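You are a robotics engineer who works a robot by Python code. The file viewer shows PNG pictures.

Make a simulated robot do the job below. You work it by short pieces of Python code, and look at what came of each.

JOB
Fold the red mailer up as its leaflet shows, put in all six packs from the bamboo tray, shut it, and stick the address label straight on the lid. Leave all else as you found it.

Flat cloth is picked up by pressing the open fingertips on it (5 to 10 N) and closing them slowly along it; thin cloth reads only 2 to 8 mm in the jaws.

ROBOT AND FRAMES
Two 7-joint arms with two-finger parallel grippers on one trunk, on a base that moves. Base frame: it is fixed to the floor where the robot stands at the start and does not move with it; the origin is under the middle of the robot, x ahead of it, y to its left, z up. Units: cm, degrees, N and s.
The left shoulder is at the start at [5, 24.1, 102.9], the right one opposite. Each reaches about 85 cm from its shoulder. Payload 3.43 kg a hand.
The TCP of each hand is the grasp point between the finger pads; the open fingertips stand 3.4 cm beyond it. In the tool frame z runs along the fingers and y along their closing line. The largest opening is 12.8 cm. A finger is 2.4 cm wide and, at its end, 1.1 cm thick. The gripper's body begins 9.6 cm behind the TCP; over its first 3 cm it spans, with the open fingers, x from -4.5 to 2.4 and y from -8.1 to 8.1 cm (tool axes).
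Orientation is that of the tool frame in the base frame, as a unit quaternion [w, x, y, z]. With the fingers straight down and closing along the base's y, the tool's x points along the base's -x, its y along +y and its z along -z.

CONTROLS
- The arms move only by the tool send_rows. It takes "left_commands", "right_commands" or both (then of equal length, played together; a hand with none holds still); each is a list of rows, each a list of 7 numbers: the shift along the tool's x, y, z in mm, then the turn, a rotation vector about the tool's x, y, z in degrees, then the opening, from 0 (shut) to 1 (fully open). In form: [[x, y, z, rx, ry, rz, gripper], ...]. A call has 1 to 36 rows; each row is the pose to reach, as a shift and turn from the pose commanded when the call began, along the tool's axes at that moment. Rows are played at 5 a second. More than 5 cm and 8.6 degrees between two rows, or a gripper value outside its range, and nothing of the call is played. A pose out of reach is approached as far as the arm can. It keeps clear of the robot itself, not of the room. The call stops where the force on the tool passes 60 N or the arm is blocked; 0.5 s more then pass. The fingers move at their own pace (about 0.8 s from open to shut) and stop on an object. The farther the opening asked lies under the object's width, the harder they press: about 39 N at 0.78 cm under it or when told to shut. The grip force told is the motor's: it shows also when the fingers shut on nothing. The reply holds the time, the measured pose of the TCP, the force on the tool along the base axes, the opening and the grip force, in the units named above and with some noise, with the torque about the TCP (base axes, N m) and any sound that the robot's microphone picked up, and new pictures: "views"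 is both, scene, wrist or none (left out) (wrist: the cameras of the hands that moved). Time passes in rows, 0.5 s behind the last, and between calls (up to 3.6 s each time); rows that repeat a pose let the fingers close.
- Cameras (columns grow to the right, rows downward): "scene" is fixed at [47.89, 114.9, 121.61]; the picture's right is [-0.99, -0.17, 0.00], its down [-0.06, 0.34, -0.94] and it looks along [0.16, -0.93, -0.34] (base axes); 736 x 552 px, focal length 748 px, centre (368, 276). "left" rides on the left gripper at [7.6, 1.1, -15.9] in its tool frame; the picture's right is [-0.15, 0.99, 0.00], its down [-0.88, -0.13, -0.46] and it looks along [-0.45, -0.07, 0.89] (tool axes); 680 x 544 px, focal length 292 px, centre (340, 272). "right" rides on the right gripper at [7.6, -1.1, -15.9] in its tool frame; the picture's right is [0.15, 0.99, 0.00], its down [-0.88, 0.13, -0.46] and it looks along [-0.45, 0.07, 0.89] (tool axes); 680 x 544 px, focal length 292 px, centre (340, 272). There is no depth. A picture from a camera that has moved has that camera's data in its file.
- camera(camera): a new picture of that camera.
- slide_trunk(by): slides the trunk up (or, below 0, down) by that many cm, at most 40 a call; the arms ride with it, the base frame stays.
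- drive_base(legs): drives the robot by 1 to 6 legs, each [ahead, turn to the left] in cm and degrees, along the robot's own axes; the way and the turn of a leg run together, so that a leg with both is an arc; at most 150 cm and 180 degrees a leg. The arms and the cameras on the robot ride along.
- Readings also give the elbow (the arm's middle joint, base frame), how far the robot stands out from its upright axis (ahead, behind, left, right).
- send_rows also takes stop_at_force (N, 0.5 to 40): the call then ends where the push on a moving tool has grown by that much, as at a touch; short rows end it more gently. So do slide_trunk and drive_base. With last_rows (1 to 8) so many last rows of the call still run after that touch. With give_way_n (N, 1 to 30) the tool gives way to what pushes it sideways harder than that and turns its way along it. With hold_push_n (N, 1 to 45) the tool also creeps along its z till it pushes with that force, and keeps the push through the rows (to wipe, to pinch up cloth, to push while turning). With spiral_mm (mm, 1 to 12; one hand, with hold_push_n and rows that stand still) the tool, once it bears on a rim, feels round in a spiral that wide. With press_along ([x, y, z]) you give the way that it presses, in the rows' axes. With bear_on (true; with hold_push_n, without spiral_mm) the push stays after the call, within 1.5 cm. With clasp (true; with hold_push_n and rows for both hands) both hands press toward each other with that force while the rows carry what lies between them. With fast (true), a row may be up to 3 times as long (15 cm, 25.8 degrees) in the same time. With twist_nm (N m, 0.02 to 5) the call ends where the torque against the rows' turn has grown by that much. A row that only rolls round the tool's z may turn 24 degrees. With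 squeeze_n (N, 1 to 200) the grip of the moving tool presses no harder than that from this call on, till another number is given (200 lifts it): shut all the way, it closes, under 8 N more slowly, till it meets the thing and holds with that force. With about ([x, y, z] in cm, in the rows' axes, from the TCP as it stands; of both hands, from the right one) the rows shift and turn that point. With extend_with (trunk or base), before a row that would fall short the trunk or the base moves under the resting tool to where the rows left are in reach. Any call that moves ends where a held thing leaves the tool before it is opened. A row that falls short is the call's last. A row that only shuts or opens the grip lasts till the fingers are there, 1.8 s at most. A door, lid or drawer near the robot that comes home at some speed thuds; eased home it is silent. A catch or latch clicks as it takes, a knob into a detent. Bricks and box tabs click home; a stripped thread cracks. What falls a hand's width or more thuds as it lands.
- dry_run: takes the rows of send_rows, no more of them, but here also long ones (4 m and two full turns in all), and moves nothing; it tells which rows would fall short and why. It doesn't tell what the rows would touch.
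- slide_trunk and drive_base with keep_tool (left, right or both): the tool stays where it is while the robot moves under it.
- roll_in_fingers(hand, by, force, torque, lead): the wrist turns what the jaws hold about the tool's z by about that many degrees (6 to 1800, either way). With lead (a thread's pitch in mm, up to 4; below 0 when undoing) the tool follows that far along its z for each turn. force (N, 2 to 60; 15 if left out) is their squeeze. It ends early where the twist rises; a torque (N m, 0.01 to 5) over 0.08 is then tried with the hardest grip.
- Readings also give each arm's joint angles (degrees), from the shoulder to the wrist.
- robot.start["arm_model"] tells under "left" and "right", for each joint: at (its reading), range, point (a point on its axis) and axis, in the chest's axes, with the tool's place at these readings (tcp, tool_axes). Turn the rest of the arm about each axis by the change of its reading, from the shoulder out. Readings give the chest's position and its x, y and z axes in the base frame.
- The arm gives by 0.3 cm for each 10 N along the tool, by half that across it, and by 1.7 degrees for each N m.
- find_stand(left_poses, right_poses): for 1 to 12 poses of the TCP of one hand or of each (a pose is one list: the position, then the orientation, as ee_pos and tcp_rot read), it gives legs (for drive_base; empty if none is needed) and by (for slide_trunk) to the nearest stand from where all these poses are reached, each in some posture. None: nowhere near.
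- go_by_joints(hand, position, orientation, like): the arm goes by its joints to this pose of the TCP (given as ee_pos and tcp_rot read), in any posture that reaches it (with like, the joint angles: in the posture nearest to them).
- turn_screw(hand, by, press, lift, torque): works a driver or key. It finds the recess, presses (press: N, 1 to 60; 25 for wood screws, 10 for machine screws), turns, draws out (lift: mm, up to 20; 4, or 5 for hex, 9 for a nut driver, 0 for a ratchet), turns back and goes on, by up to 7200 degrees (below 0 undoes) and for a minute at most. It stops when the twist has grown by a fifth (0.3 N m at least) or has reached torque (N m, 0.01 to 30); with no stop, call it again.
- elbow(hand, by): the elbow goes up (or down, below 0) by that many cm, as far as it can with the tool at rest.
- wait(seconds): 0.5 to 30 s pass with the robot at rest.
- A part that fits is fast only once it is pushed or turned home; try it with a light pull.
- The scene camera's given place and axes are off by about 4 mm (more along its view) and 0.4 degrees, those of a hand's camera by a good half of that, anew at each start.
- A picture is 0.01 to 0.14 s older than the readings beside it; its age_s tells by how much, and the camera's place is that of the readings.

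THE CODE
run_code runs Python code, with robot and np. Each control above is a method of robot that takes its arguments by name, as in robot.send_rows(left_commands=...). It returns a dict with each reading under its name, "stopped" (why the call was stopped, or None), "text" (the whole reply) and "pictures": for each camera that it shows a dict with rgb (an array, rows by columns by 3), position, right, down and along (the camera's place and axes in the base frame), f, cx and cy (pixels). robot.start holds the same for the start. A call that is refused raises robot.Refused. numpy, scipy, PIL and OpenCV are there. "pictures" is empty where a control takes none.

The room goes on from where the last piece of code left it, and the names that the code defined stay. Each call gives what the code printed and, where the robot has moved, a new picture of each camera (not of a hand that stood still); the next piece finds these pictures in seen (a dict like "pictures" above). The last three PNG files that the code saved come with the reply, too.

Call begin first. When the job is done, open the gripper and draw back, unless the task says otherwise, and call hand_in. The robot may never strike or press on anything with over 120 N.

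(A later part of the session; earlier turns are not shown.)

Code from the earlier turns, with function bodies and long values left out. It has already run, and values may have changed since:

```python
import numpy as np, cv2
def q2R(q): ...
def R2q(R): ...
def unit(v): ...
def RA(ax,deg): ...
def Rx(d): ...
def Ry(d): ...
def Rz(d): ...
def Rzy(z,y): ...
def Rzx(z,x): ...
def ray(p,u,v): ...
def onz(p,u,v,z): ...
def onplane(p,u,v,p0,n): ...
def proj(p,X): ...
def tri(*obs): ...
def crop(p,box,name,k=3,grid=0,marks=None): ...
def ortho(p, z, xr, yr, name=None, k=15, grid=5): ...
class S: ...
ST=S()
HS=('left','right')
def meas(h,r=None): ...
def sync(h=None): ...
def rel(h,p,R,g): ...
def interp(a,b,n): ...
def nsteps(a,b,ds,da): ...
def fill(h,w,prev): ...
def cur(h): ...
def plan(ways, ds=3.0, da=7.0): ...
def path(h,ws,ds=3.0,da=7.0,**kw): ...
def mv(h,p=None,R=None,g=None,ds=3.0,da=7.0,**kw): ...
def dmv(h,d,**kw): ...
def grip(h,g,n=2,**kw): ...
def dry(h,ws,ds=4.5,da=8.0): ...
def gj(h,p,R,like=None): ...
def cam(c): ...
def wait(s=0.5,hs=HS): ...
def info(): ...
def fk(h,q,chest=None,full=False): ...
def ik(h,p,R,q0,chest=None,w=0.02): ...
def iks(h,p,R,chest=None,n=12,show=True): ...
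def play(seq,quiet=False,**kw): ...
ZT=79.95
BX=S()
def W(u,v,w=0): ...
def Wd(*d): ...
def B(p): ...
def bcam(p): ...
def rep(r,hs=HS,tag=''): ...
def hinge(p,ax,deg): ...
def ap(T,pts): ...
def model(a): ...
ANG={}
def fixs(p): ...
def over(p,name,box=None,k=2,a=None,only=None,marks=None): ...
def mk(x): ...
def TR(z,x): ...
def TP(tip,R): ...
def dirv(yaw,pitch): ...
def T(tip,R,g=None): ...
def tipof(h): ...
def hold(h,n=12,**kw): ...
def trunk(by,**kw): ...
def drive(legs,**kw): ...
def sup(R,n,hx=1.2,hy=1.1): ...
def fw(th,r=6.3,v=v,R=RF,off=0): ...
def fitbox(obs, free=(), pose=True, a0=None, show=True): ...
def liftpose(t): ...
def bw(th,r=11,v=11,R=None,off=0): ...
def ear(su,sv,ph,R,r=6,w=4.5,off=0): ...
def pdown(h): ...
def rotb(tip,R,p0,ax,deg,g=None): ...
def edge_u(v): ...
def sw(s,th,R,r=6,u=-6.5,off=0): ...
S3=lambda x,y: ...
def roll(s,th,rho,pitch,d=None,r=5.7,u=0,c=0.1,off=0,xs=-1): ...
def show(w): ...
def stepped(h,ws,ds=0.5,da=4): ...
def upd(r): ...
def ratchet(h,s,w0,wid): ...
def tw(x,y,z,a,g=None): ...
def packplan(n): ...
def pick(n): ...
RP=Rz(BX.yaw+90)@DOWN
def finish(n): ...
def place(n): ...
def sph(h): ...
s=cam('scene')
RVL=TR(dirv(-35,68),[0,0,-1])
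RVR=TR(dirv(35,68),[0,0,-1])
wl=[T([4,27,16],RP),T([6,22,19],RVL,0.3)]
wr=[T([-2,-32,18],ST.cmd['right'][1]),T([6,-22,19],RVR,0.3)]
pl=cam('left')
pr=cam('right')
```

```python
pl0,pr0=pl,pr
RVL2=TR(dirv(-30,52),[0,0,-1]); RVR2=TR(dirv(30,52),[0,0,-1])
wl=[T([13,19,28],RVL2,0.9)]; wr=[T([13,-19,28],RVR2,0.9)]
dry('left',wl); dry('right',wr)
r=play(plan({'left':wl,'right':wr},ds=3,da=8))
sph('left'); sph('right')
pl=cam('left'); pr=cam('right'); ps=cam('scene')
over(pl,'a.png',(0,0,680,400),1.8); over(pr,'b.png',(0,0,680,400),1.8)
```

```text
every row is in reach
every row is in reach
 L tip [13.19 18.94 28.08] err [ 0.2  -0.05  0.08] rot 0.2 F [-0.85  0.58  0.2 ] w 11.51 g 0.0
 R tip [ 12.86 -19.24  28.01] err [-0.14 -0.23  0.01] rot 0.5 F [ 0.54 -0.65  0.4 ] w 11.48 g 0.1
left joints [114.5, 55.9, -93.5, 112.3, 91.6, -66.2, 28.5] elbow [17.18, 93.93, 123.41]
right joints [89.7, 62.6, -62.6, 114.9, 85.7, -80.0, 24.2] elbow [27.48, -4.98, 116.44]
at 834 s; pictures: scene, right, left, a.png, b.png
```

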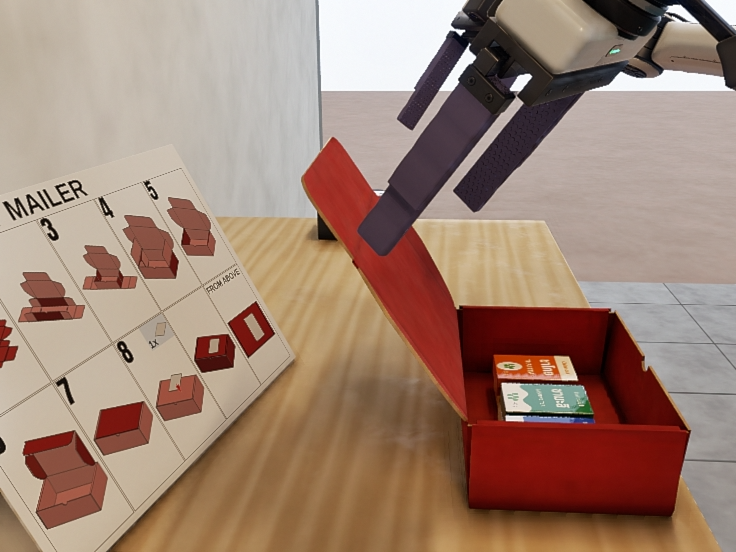

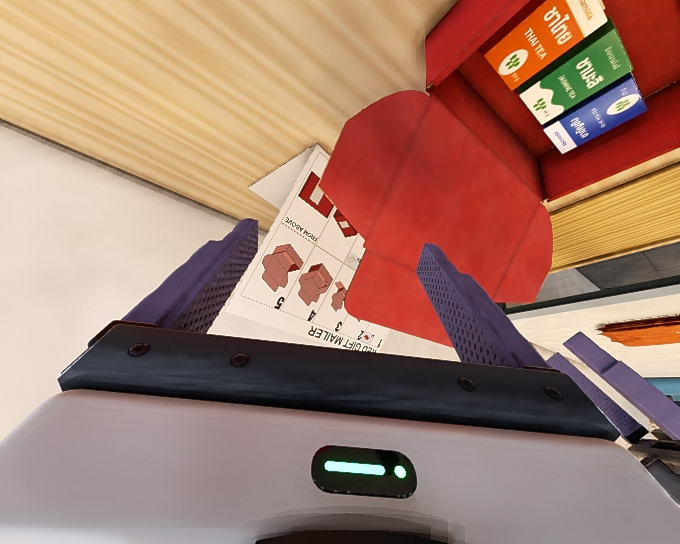

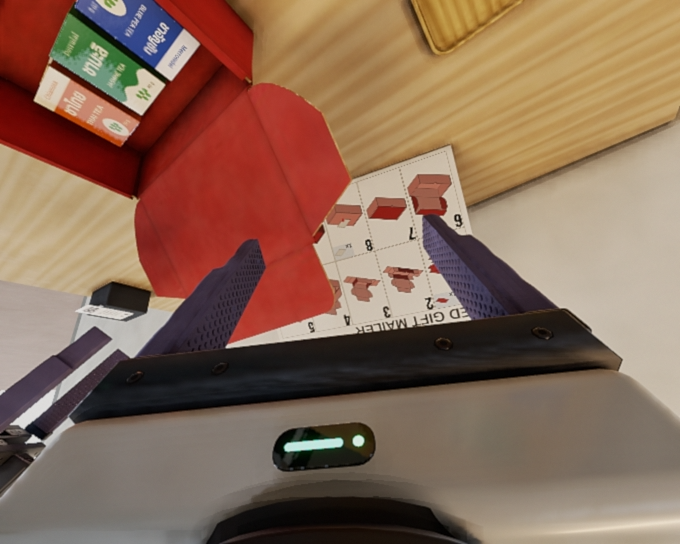

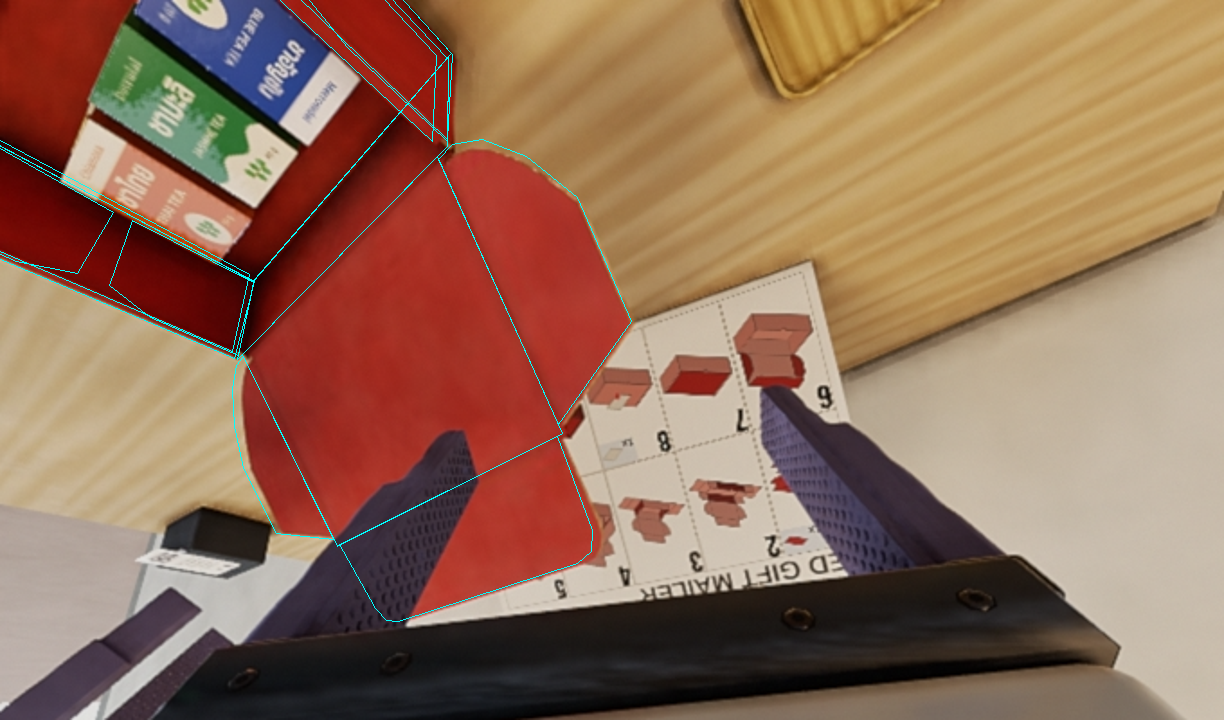

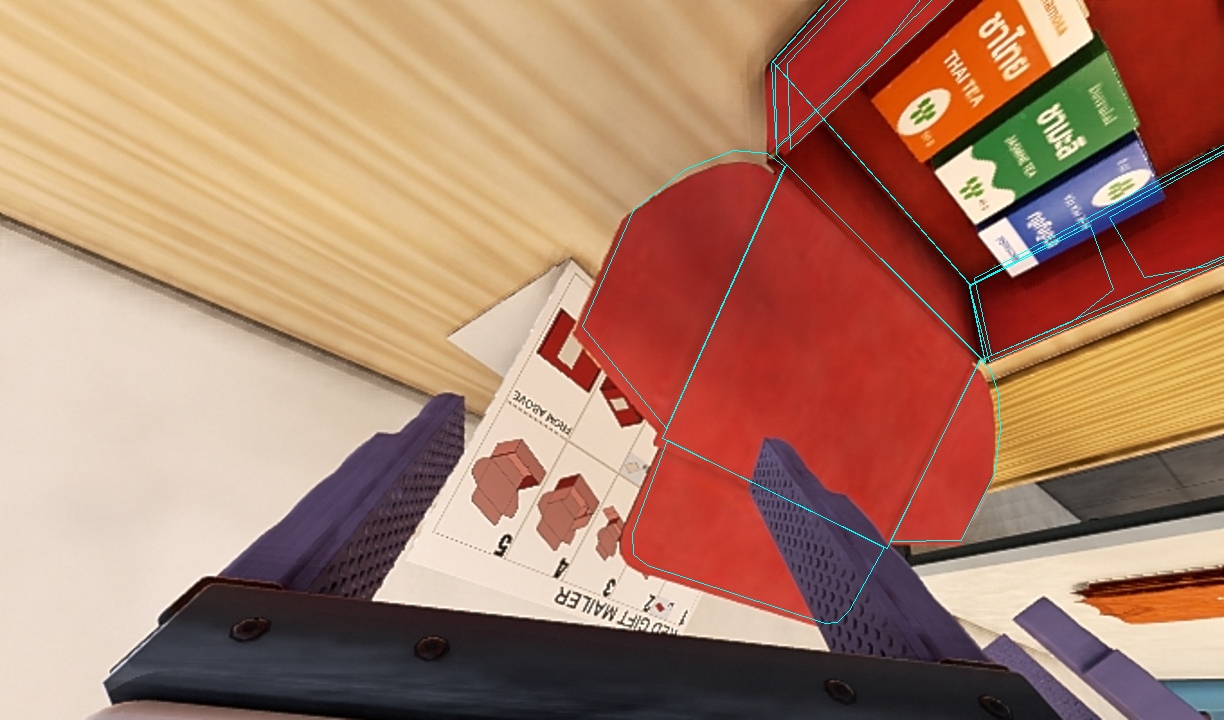

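```python
crop(pl,(120,60,370,350),'a.png',4.4,grid=10); crop(pr,(310,60,570,350),'b.png',4.4,grid=10); crop(ps,(290,120,710,530),'c.png',3,grid=20)
```

```text
at 834 s; pictures: a.png, b.png, c.png
```

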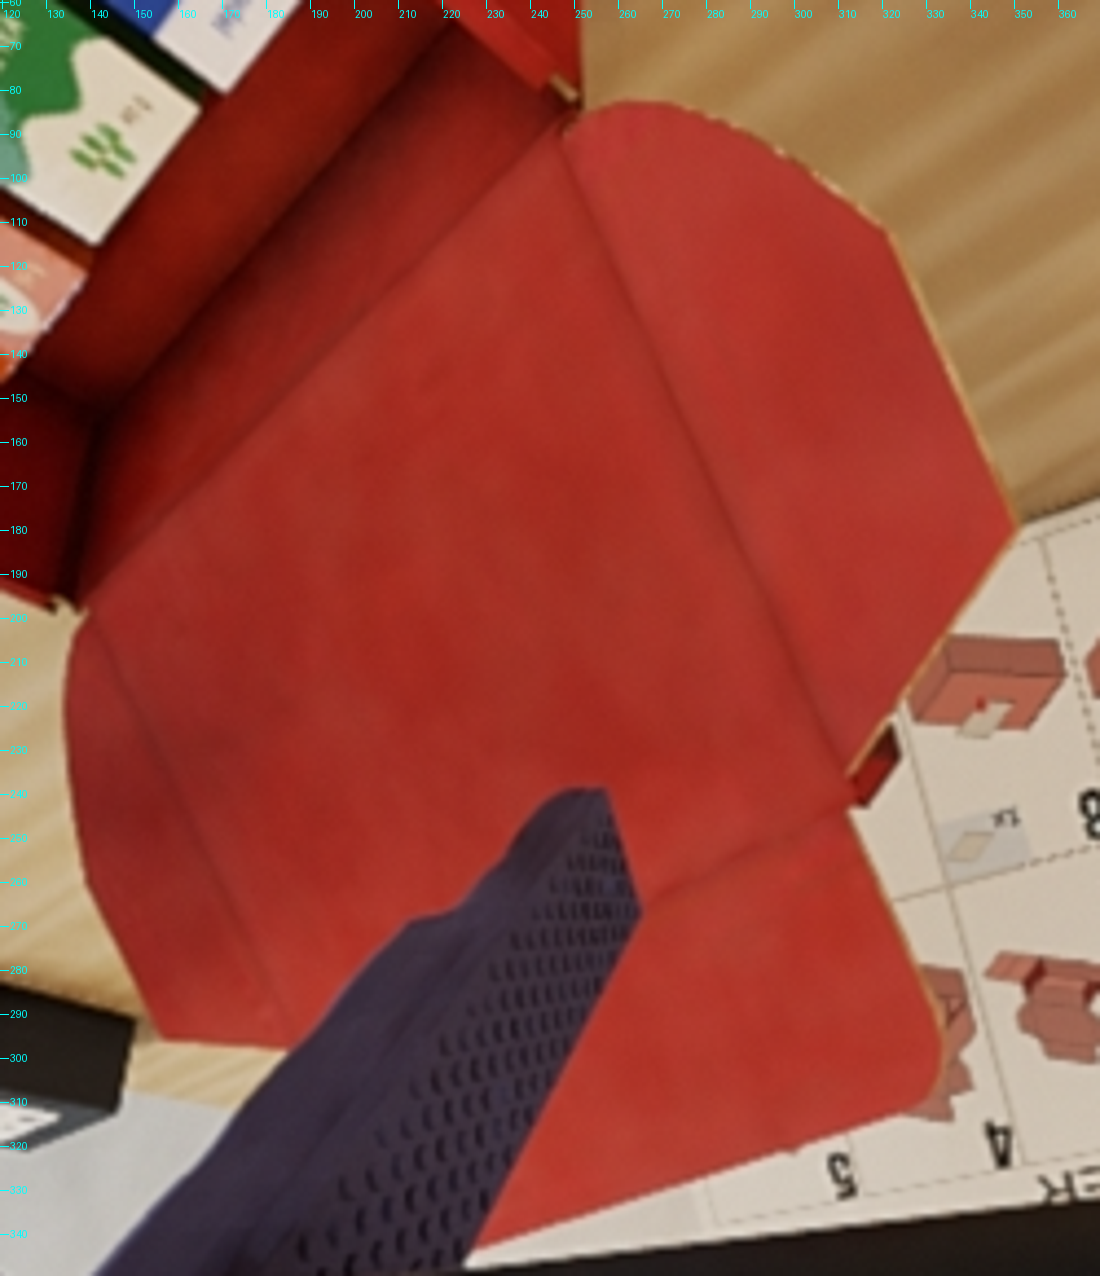

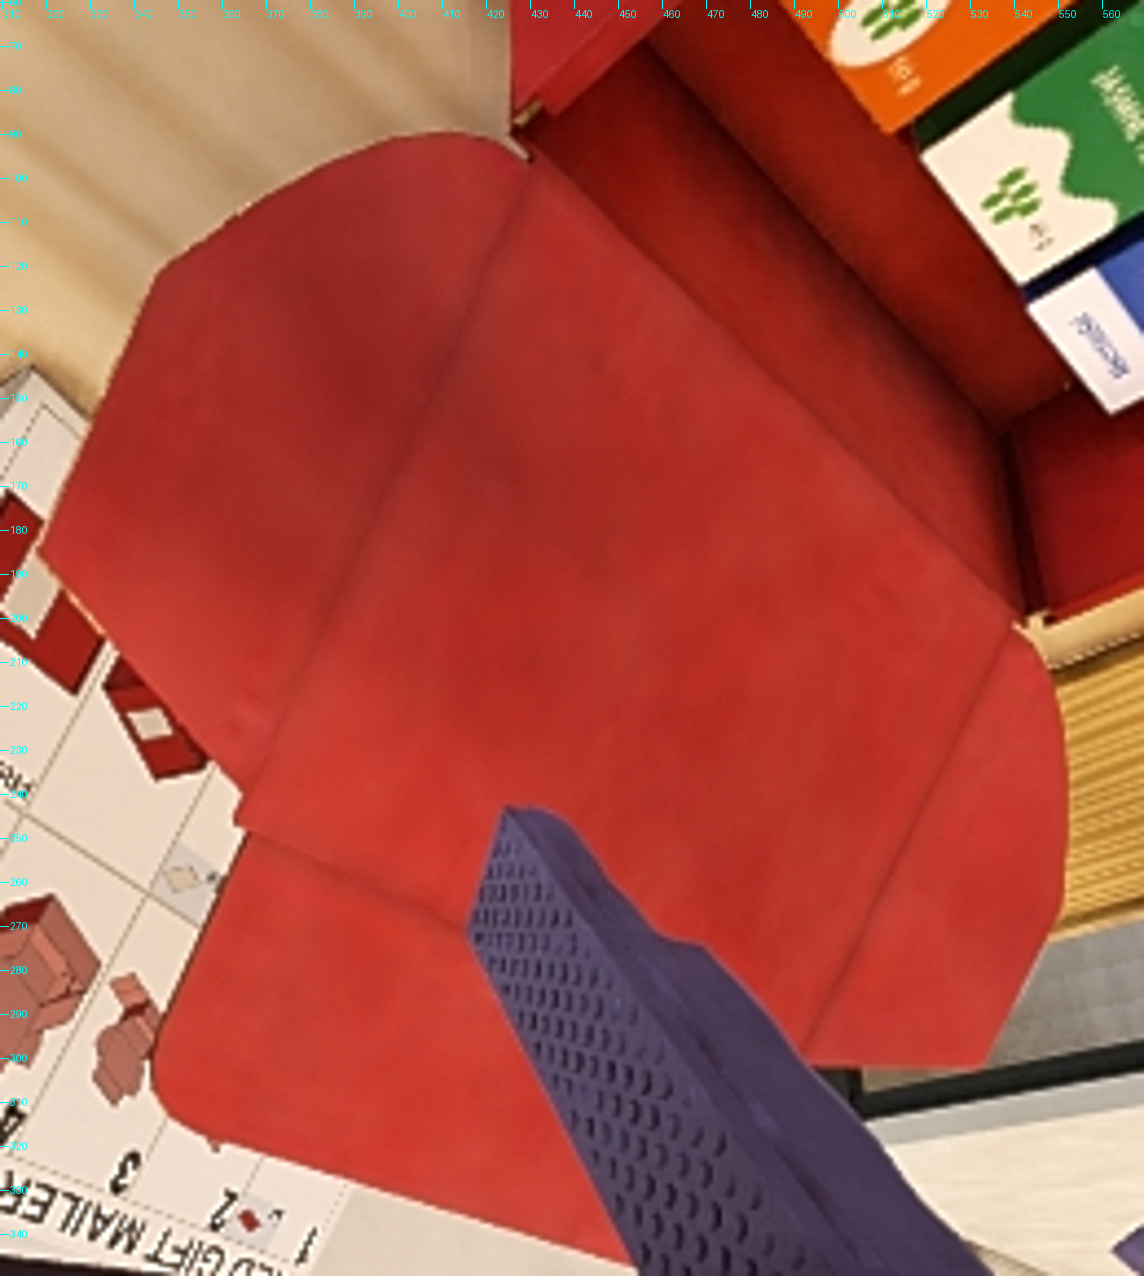

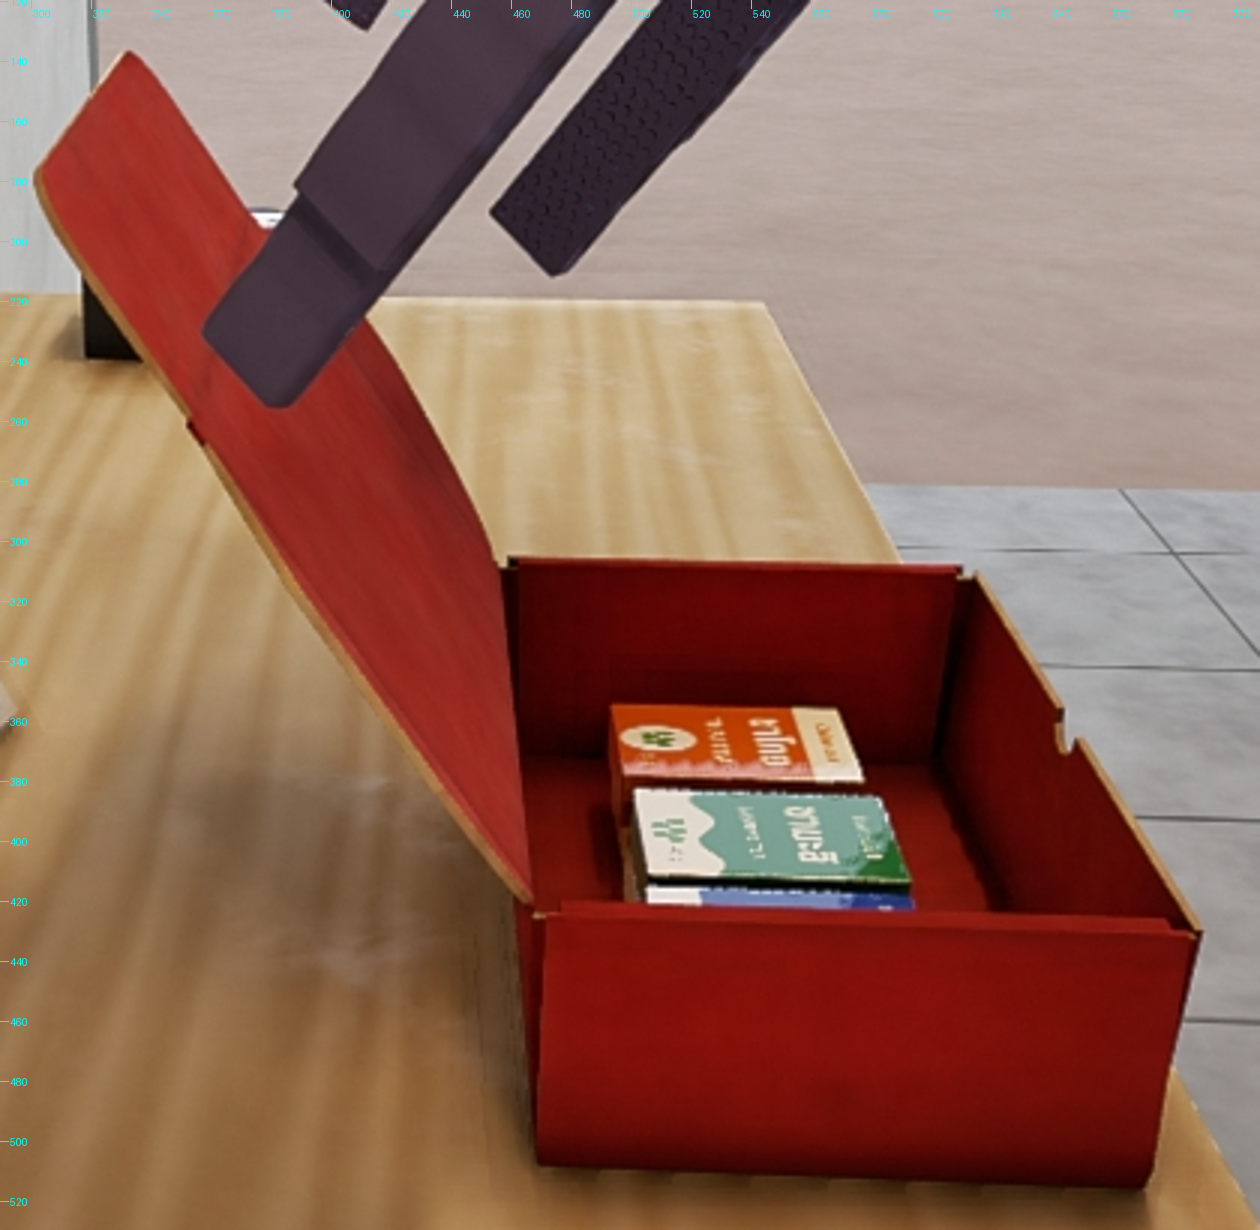

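```python
psf=fixs(ps)
pts={'LoutF':[(pl,350.7,180.0),(pr,533.9,302.7)],'LoutR':[(pl,321.4,112.7),(pr,551.6,265.7)],'Lroot':[(pl,248.4,91.8),(pr,540.2,202.7)],
'RoutF':[(pl,156.8,295.9),(pr,318.6,185)],'RoutR':[(pl,139.5,260.5),(pr,345.9,121.8)],'Rroot':[(pl,140,199.1),(pr,431.1,96.8)],
'Ltuck':[(pl,312,243.6),(psf,354.5,258.5)],'Rcorner':[(pr,363.2,247),(psf,377.3,196)]}
Q={}
for k,o in pts.items():
    X,e=tri(*o); Q[k]=B(X); print(k,Q[k].round(2),e)
# lid plane through inner face
def lidc(P,al,h=(8.9,8.6)):
    a=np.radians(al); d=np.array([P[0]-h[0],P[2]-h[1]])
    return np.array([d@[-np.sin(a),np.cos(a)],P[1],d@[-np.cos(a),-np.sin(a)]])
for k in Q: print(k,lidc(Q[k],-35).round(2))
```

```text
LoutF [15.48 19.3  20.77] [1.0, 0.6]
LoutR [12.07 19.27 15.55] [0.9, 0.5]
Lroot [ 9.58 12.31  8.78] [0.7, 0.5]
RoutF [ 17.09 -19.52  19.65] [1.2, 2.0]
RoutR [ 13.65 -19.5   14.44] [0.9, 1.6]
Rroot [  9.62 -12.18   8.61] [0.2, 0.4]
Ltuck [18.69 11.8  22.54] [0.2, 0.3]
Rcorner [ 18.78 -12.12  22.28] [4.6, 4.4]
LoutF [13.74 19.3   1.59]
LoutR [ 7.52 19.27  1.39]
Lroot [ 0.54 12.31 -0.45]
RoutF [ 13.75 -19.52  -0.37]
RoutR [  7.51 -19.5   -0.54]
Rroot [  0.42 -12.18  -0.59]
Ltuck [17.03 11.8  -0.02]
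Rcorner [ 16.87 -12.12  -0.25]
at 834 s; pictures: none, as the robot has not moved
```

```python
crop(pl0,(35,70,315,335),'a.png',4.4,grid=10); crop(pr0,(370,70,650,335),'b.png',4.4,grid=10)
```

```text
at 834 s; pictures: a.png, b.png
```

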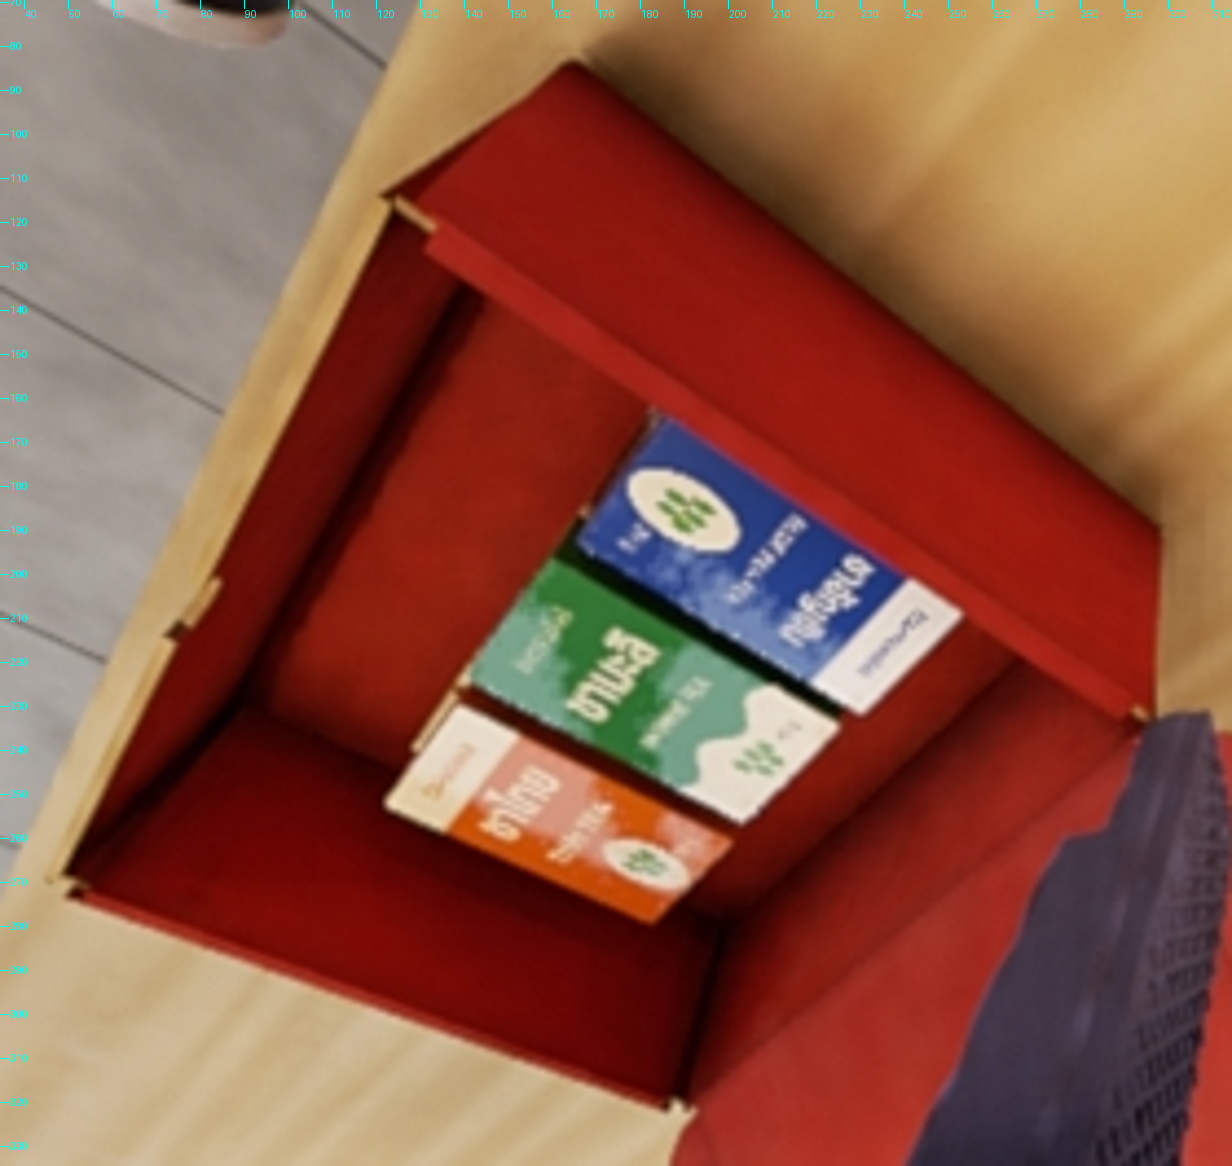

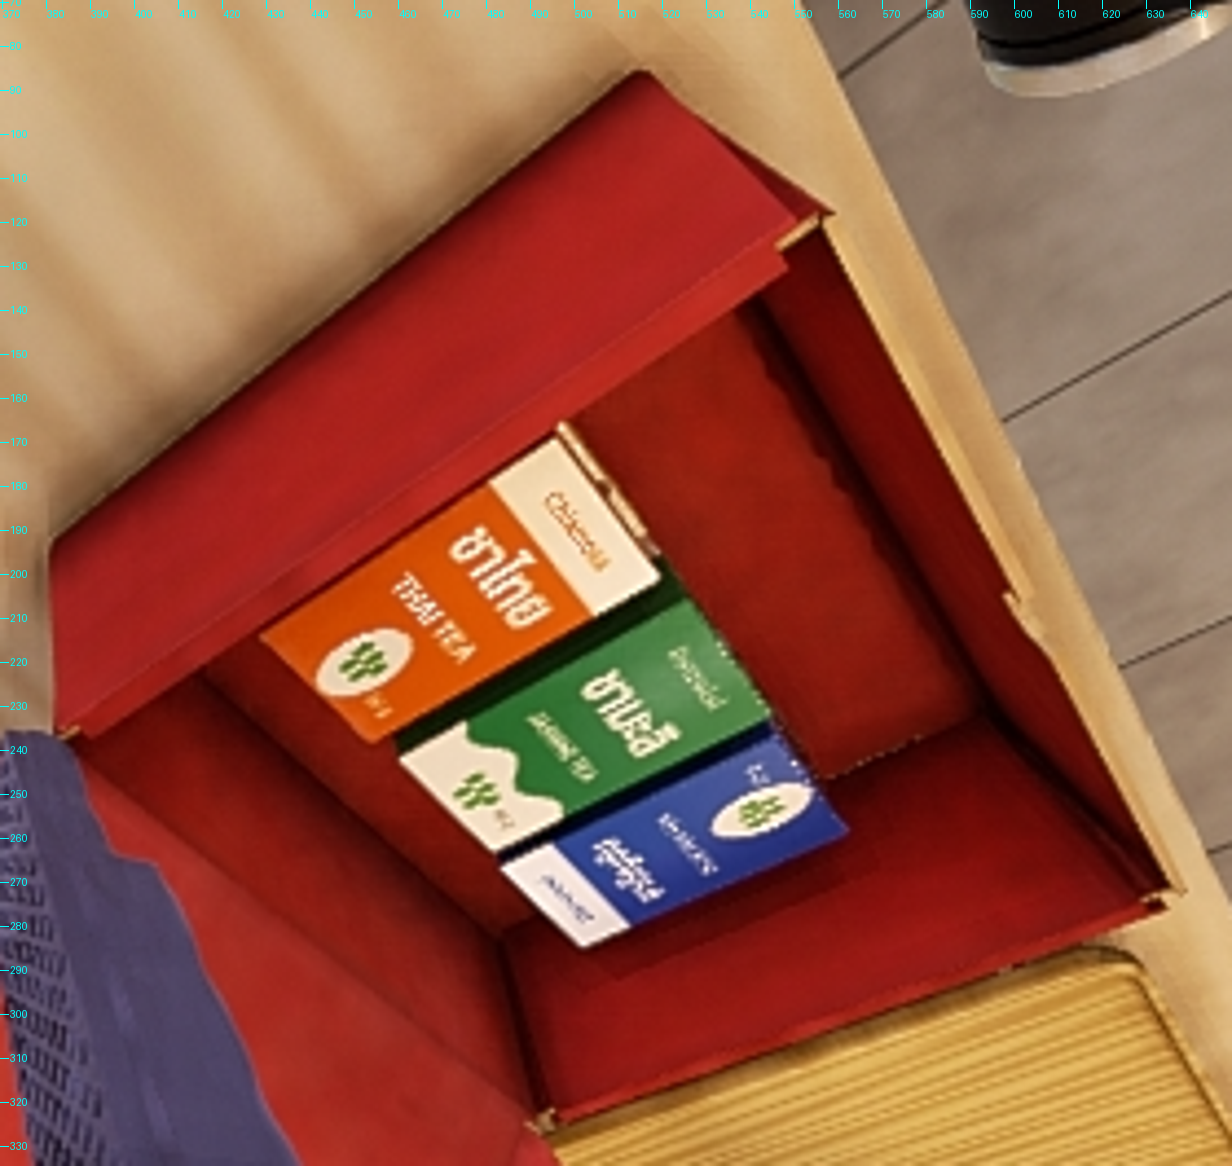

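```python
pts2={'LbF':[(pl0,165.7,83.2),(psf,672,516)],'LbB':[(pl0,299.1,189.8),(psf,469,508.3)],
'fL':[(pl0,122,114.5),(pr0,639.3,272.7),(psf,690,430.7)],'fR':[(pl0,46.4,270),(pr0,559.3,118.4),(psf,615.3,311)]}
for k,o in pts2.items():
    X,e=tri(*o); print(k,B(X).round(2),e)
for nm,p,u,v in (('LbF',pl0,165.7,83.2),('LbB',pl0,299.1,189.8),('RbF',pr0,516.6,85.5),('RbB',pr0,381.4,193.9),('sLbF',psf,672,516),('sLbB',psf,469,508.3)):
    print(nm,B(onz(p,u,v,ZT+0.1)).round(2))
for nm,p,u,v in (('RtF',pl0,50.5,273.9),('RtB',pl0,186.8,322.3),('LtF',pr0,635.5,276.4),('LtB',pr0,496.1,325.7)):
    print(nm,B(onz(p,u,v,ZT+8.6)).round(2))
print(BX.o,BX.yaw)
```

```text
LbF [-8.33 13.71  0.54] [2.2, 2.2]
LbB [ 8.82 13.72  0.43] [0.7, 1.1]
fL [-8.98 13.1   8.43] [3.2, 0.7, 1.9]
fR [ -8.87 -12.86   8.35] [2.5, 1.8, 1.2]
LbF [-8.23 13.39  0.1 ]
LbB [ 9.04 13.48  0.1 ]
RbF [ -8.47 -13.2    0.1 ]
RbB [  9.18 -13.19   0.1 ]
sLbF [-8.69 13.24  0.1 ]
sLbB [ 8.73 13.38  0.1 ]
RtF [ -8.13 -12.72   8.6 ]
RtB [  8.96 -12.59   8.6 ]
LtF [-8.54 13.25  8.6 ]
LtB [ 8.97 13.42  8.6 ]
[41.28 45.25 79.95] 5.3
at 834 s; pictures: none, as the robot has not moved
```

```python
BX.o=W(0.25,0.1,0); ANG.update(b=87,lid=-30.5,dL=15,dR=0,t=-2)
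LD=S(); LD.H=np.array([9.05,0,8.55]); LD.L=16.9; LD.V=12.2
def es(al): a=np.radians(al); return np.array([-np.sin(a),0,np.cos(a)])
def en(al): a=np.radians(al); return np.array([-np.cos(a),0,-np.sin(a)])
VV=np.array([0,1.,0])
def tuckpose(al,th,sg=-1,r=4.3,vt=8.3,cs=1,g=None,yaw=0):
    er=es(al+th); tip=LD.H+LD.L*es(al)+r*er+sg*vt*VV
    z=-sg*VV*np.cos(np.radians(yaw))-er*np.sin(np.radians(yaw))
    return T(tip,TR(z,cs*er),g)
def flappose(al,ga,sg,psi=35,s=9.5,d=4.6,back=0,g=None):
    c,sn=np.cos(np.radians(ga)),np.sin(np.radians(ga)); ed=sg*VV*c+en(al)*sn
    p=np.radians(psi); z=-np.cos(p)*es(al)-np.sin(p)*ed; x=-np.sin(p)*es(al)+np.cos(p)*ed
    return T(LD.H+s*es(al)+sg*LD.V*VV+d*ed-back*z,TR(z,x),g)
def track(h,ws,q0=None,chest=None):
    q=np.array(ST.last[h+'_joint angles'] if q0 is None else q0,float)
    for w in ws:
        q,e,m=ik(h,w[0],w[1],q,chest); P=fk(h,q,chest,True)[2]
        print('  ',q.round(0),'err %.1f m %.0f'%(e,m),'elb',B(P[3]).round(0),'wr',B(P[5]).round(0))
    return q
ch=np.array(ST.last['chest position']); print(B(ch), [B(fk(h,ST.last[h+'_joint angles'],None,True)[2][1]).round(1) for h in HS])
for cs in (1,-1):
    print('tuck cs',cs); track('right',[tuckpose(a,t,cs=cs) for a,t in ((-33.5,0),(-15,18),(2,35),(16,68),(30,100))])
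for bk in (0,10):
    c=list(ch-Wd(bk,0,0))+[6.6]
    for h,sg in (('left',1),('right',-1)):
        print(h,'back',bk); track(h,[flappose(a,g,sg) for a,g in ((-5,0),(-5,45),(-5,92),(20,92),(42,92))],chest=c)
```

```text
[-40.61   1.44  35.58] [array([-36.2,  25.7,  35.6]), array([-35. , -22.6,  35.6])]
tuck cs 1
   [ 72.  35. -68.  44. -18.  81. -59.] err 0.0 m 34 elb [ -9. -38.  28.] wr [ 21. -35.  26.]
   [ 61.  49. -54.  77. -24.  69. -85.] err 0.0 m 46 elb [-15. -45.  26.] wr [ 13. -35.  29.]
   [  35.   49.  -24.   97.  -40.   68. -105.] err 0.0 m 47 elb [-21. -45.  20.] wr [  6. -35.  29.]
   [  15.   34.    1.  109.  -58.   80. -143.] err 0.0 m 29 elb [-26. -40.  11.] wr [  0. -35.  25.]
   [  16.   -1.   28.  116.  -81.  115. -172.] err 3.7 m 0 elb [-25. -23.   6.] wr [ -4. -35.  24.]
tuck cs -1
   [ 59.  22. -18.  45. 118. -92. -46.] err 0.0 m 23 elb [ -9. -33.  22.] wr [ 21. -35.  26.]
   [ 44.  29. -12.  77. 121. -85. -67.] err 0.0 m 30 elb [-14. -37.  17.] wr [ 13. -35.  29.]
   [ 30.  32.  -4.  97. 121. -82. -93.] err 0.0 m 33 elb [-20. -39.  14.] wr [  6. -35.  29.]
   [  15.   28.    5.  109.  118.  -85. -140.] err 0.0 m 30 elb [-26. -37.  10.] wr [  0. -35.  25.]
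   [  16.   -1.   28.  116.   99. -115. -172.] err 3.8 m 0 elb [-25. -23.   6.] wr [ -4. -35.  24.]
left back 0
   [ 85.  46. -74.  82. 116. -85. -53.] err 0.0 m 30 elb [-14.  47.  34.] wr [12. 32. 40.]
   [ 88.  57. -76. 119.  89. -70.  18.] err 0.0 m 25 elb [-18.  51.  35.] wr [-2. 26. 41.]
   [ 113.   32. -100.  125.   77.  -83.   94.] err 0.0 m 19 elb [-11.  41.  46.] wr [-8. 11. 42.]
   [ 111.   18. -117.  144.   43.  -97.  132.] err 1.1 m 0 elb [-8. 34. 46.] wr [-20.  10.  31.]
   [ 108.  -16. -145.  142.   34. -115.  172.] err 1.9 m 0 elb [-7. 17. 43.] wr [-26.  11.  20.]
right back 0
   [ 85.  53. -74.  84. 117. -86. -55.] err 0.0 m 29 elb [-14. -46.  34.] wr [ 12. -32.  40.]
   [ 85.  66. -73. 121.  92. -70.  13.] err 0.0 m 23 elb [-20. -50.  35.] wr [ -2. -26.  41.]
   [112.  42. -99. 129.  76. -84.  92.] err 0.0 m 15 elb [-12. -41.  44.] wr [ -8. -11.  42.]
   [ 121.   17. -127.  144.   47.  -89.  138.] err 3.5 m 0 elb [ -9. -30.  50.] wr [-18.  -8.  31.]
   [ 108.  -10. -147.  144.   33. -115.  172.] err 3.4 m 0 elb [ -6. -15.  43.] wr [-24.  -9.  20.]
left back 10
   [ 89.  25. -73.  41. 112. -94. -70.] err 0.0 m 21 elb [-17.  38.  35.] wr [12. 32. 40.]
   [ 87.  45. -76.  95.  90. -71.   4.] err 0.0 m 44 elb [-23.  47.  35.] wr [-2. 26. 41.]
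   [105.  29. -97. 103.  73. -80.  77.] err 0.0 m 35 elb [-19.  39.  43.] wr [-8. 11. 42.]
   [ 90.  33. -99. 130.  30. -92. 101.] err 0.0 m 14 elb [-19.  41.  35.] wr [-21.  12.  31.]
   [ 44.  33. -87. 130. -31. -94.  85.] err 0.0 m 14 elb [-28.  41.  16.] wr [-27.  12.  19.]
right back 10
   [ 89.  33. -74.  45. 114. -94. -71.] err 0.0 m 21 elb [-18. -37.  35.] wr [ 12. -32.  40.]
   [ 86.  53. -74.  97.  92. -71.   1.] err 0.0 m 44 elb [-24. -46.  35.] wr [ -2. -26.  41.]
   [104.  38. -96. 108.  73. -81.  76.] err 0.0 m 34 elb [-20. -39.  42.] wr [ -8. -11.  42.]
   [ 85.  43. -95. 135.  27. -92.  97.] err 0.0 m 9 elb [-21. -41.  33.] wr [-21. -11.  31.]
   [ 30.  40. -73. 135. -35. -88.  80.] err 0.0 m 9 elb [-32. -41.  14.] wr [-27. -12.  19.]
at 834 s; pictures: none, as the robot has not moved
```

```python
wl=[T([0,27,22],TR(dirv(-50,55),[0,0,-1]),0.5)]
dry('left',wl); r=path('left',wl,ds=3,da=8)
A0=-33.5
pre=tuckpose(A0,-1,vt=15.5,g=4/12.8)
wr=[T([12,-27,30],RVR2,4/12.8),tuckpose(A0,-1,vt=20,g=4/12.8),pre]
fold=[tuckpose(a,t,vt=8.6) for a,t in ((A0,0),(-15,18),(2,35),(16,68),(30,100))]
dry('right',wr+fold)
track('right',wr+fold);
```

```text
every row is in reach
 L tip [ 0.07 27.12 21.99] err [ 0.04  0.12 -0.02] rot 0.3 F [-0.39  0.14  0.  ] w 6.39 g 0.1
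right hand would fall short: row 2, 3, 4, 5 (row 2: joint 7 at its end (1 is at the shoulder); short by 3.2 cm and 42.0 degrees; another posture of the arm reaches the last pose; with extend_with the robot looks for a place from which the rows are in reach)
   [ 99.  73. -71. 110.  96. -78.  10.] err 0.0 m 34 elb [-24. -51.  38.] wr [ -2. -35.  51.]
   [ 78.  28. -61.   8. -27. 109. -63.] err 0.5 m 6 elb [ -7. -35.  31.] wr [ 20. -47.  26.]
   [ 76.  34. -72.  29. -15.  95. -61.] err 0.0 m 20 elb [ -9. -38.  30.] wr [ 21. -42.  26.]
   [ 72.  35. -69.  44. -18.  82. -59.] err 0.0 m 33 elb [ -9. -38.  28.] wr [ 21. -36.  26.]
   [ 61.  49. -54.  76. -24.  69. -85.] err 0.0 m 46 elb [-15. -45.  26.] wr [ 13. -36.  29.]
   [  35.   49.  -24.   97.  -40.   68. -106.] err 0.0 m 47 elb [-21. -45.  20.] wr [  6. -36.  29.]
   [  15.   34.    2.  108.  -58.   80. -143.] err 0.0 m 29 elb [-26. -40.  11.] wr [  0. -36.  25.]
   [  16.   -1.   28.  116.  -81.  115. -172.] err 3.8 m 0 elb [-25. -23.   6.] wr [ -4. -36.  24.]
at 836 s; pictures: scene, left
```

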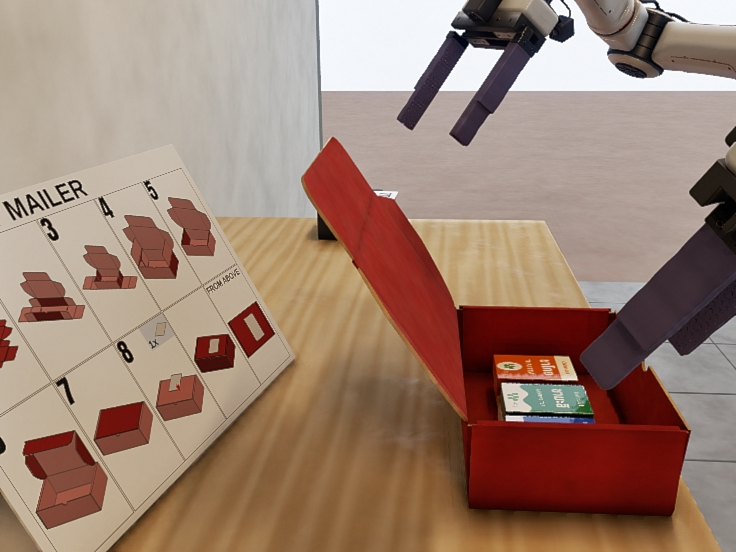

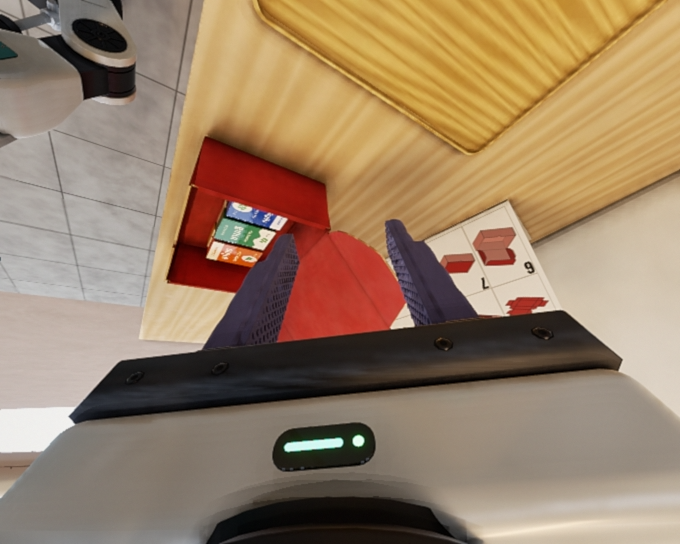

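```python
G4=4/12.8
wr=[T([10,-22,28],TR([0,1,0],[-1,0,-0.3]),G4),T([15,-19,29],TR([0,1,0],[-0.3,0,1]),G4),tuckpose(A0,-1,vt=15,g=G4)]
dry('right',wr+fold)
track('right',wr+fold);
```

```text
right hand would fall short: row 3, 4, 5 (row 3: joint 7 at its end (1 is at the shoulder); short by 1.0 cm and 43.0 degrees; another posture of the arm reaches the last pose; with extend_with the robot looks for a place from which the rows are in reach)
   [ 41.  44.  -8.  68. 133. -98.   3.] err 0.0 m 17 elb [-18. -43.  20.] wr [ 10. -49.  28.]
   [ 52.  38. -16.  56. 129. -98.  90.] err 0.0 m 17 elb [-14. -41.  22.] wr [ 15. -46.  29.]
   [  65.   27.  -22.   31.  122. -101.  129.] err 0.0 m 14 elb [ -8. -35.  26.] wr [ 21. -42.  26.]
   [ 60.  24. -23.  44. 122. -91. 133.] err 0.0 m 24 elb [ -9. -34.  23.] wr [ 21. -36.  26.]
   [ 45.  31. -15.  77. 124. -84. 112.] err 0.0 m 31 elb [-15. -38.  18.] wr [ 13. -36.  29.]
   [ 30.  34.  -5.  97. 123. -80.  86.] err 0.0 m 35 elb [-20. -39.  14.] wr [  6. -36.  29.]
   [ 15.  35.   1. 109. 123. -79.  37.] err 0.0 m 35 elb [-26. -40.  12.] wr [  0. -36.  25.]
   [  4.  35.   2. 111. 123. -79. -17.] err 0.0 m 33 elb [-31. -40.  10.] wr [ -3. -36.  20.]
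at 836 s; pictures: scene
```

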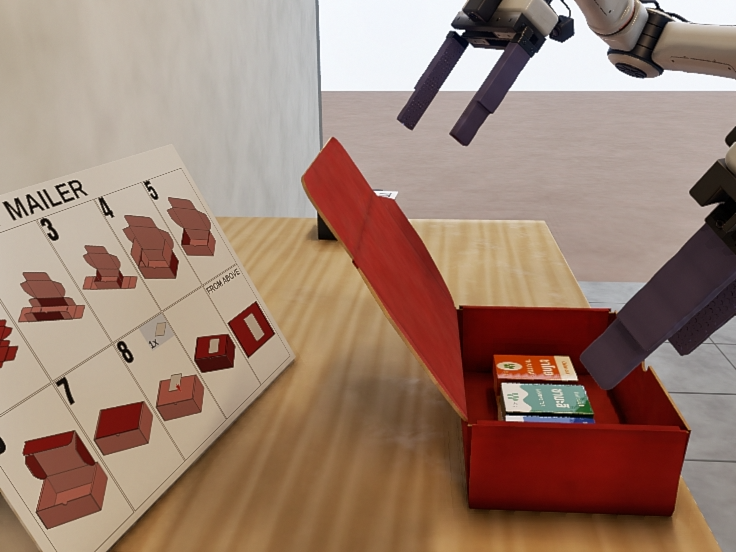

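```python
dry('right',wr[:2]); r=path('right',wr[:2],ds=3,da=8); sph('right')
dry('right',wr[2:]+fold)
```

```text
every row is in reach
 R tip [ 15.08 -19.15  29.08] err [ 0.09 -0.14  0.11] rot 0.5 F [ 0.07 -0.31  0.1 ] w 4.03 g 0.1
right joints [57.4, 45.1, -34.2, 56.1, 143.6, -92.4, 84.2] elbow [30.81, 0.94, 104.71]
every row is in reach
at 841 s; pictures: scene, right
```

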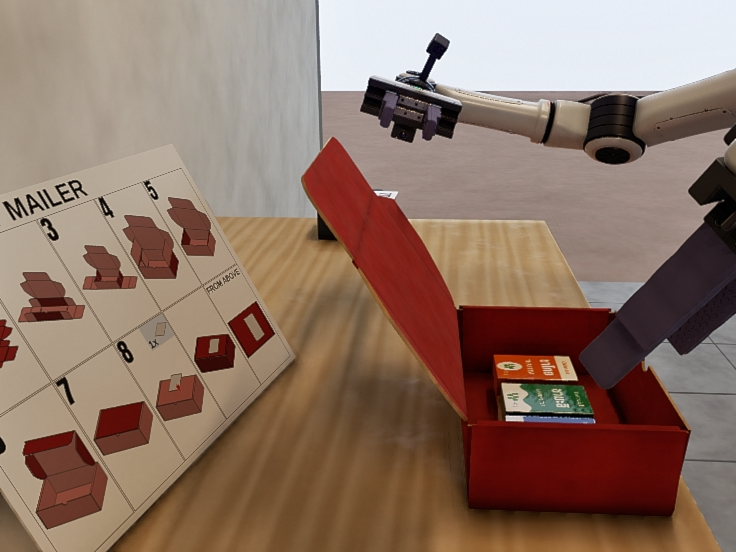

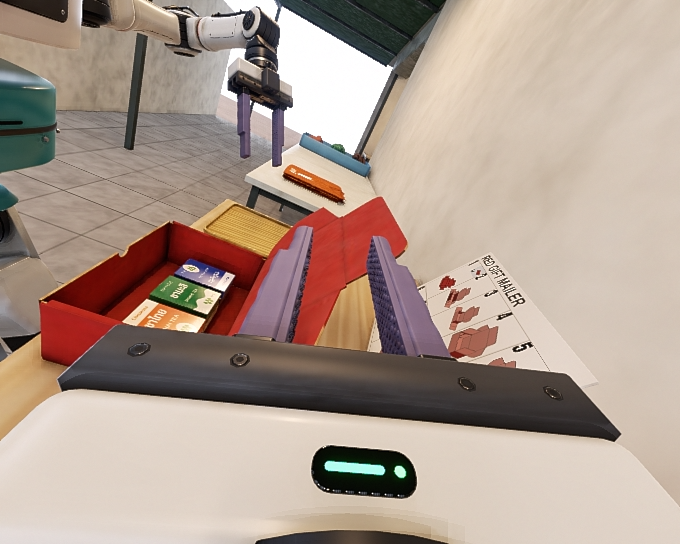

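```python
r=path('right',wr[2:],ds=1.5,da=6,stop_at_force=5); sph('right')
pr=cam('right'); over(pr,'a.png',(190,120,490,370),3.5,only=('t','lid','dR','dL'))
ps=cam('scene'); over(ps,'b.png',(270,90,470,300),4.5,only=('t','lid','dR','dL'))
```

```text
R tip [ 20.75 -15.13  26.03] err [-0.04 -0.13 -0.17] rot 0.4 F [-0.03  0.71  0.1 ] w 4.03 g 0.0
right joints [68.7, 31.4, -44.1, 30.9, 141.8, -96.8, 124.8] elbow [35.98, 7.79, 107.12]
at 844 s; pictures: scene, right, a.png, b.png
```

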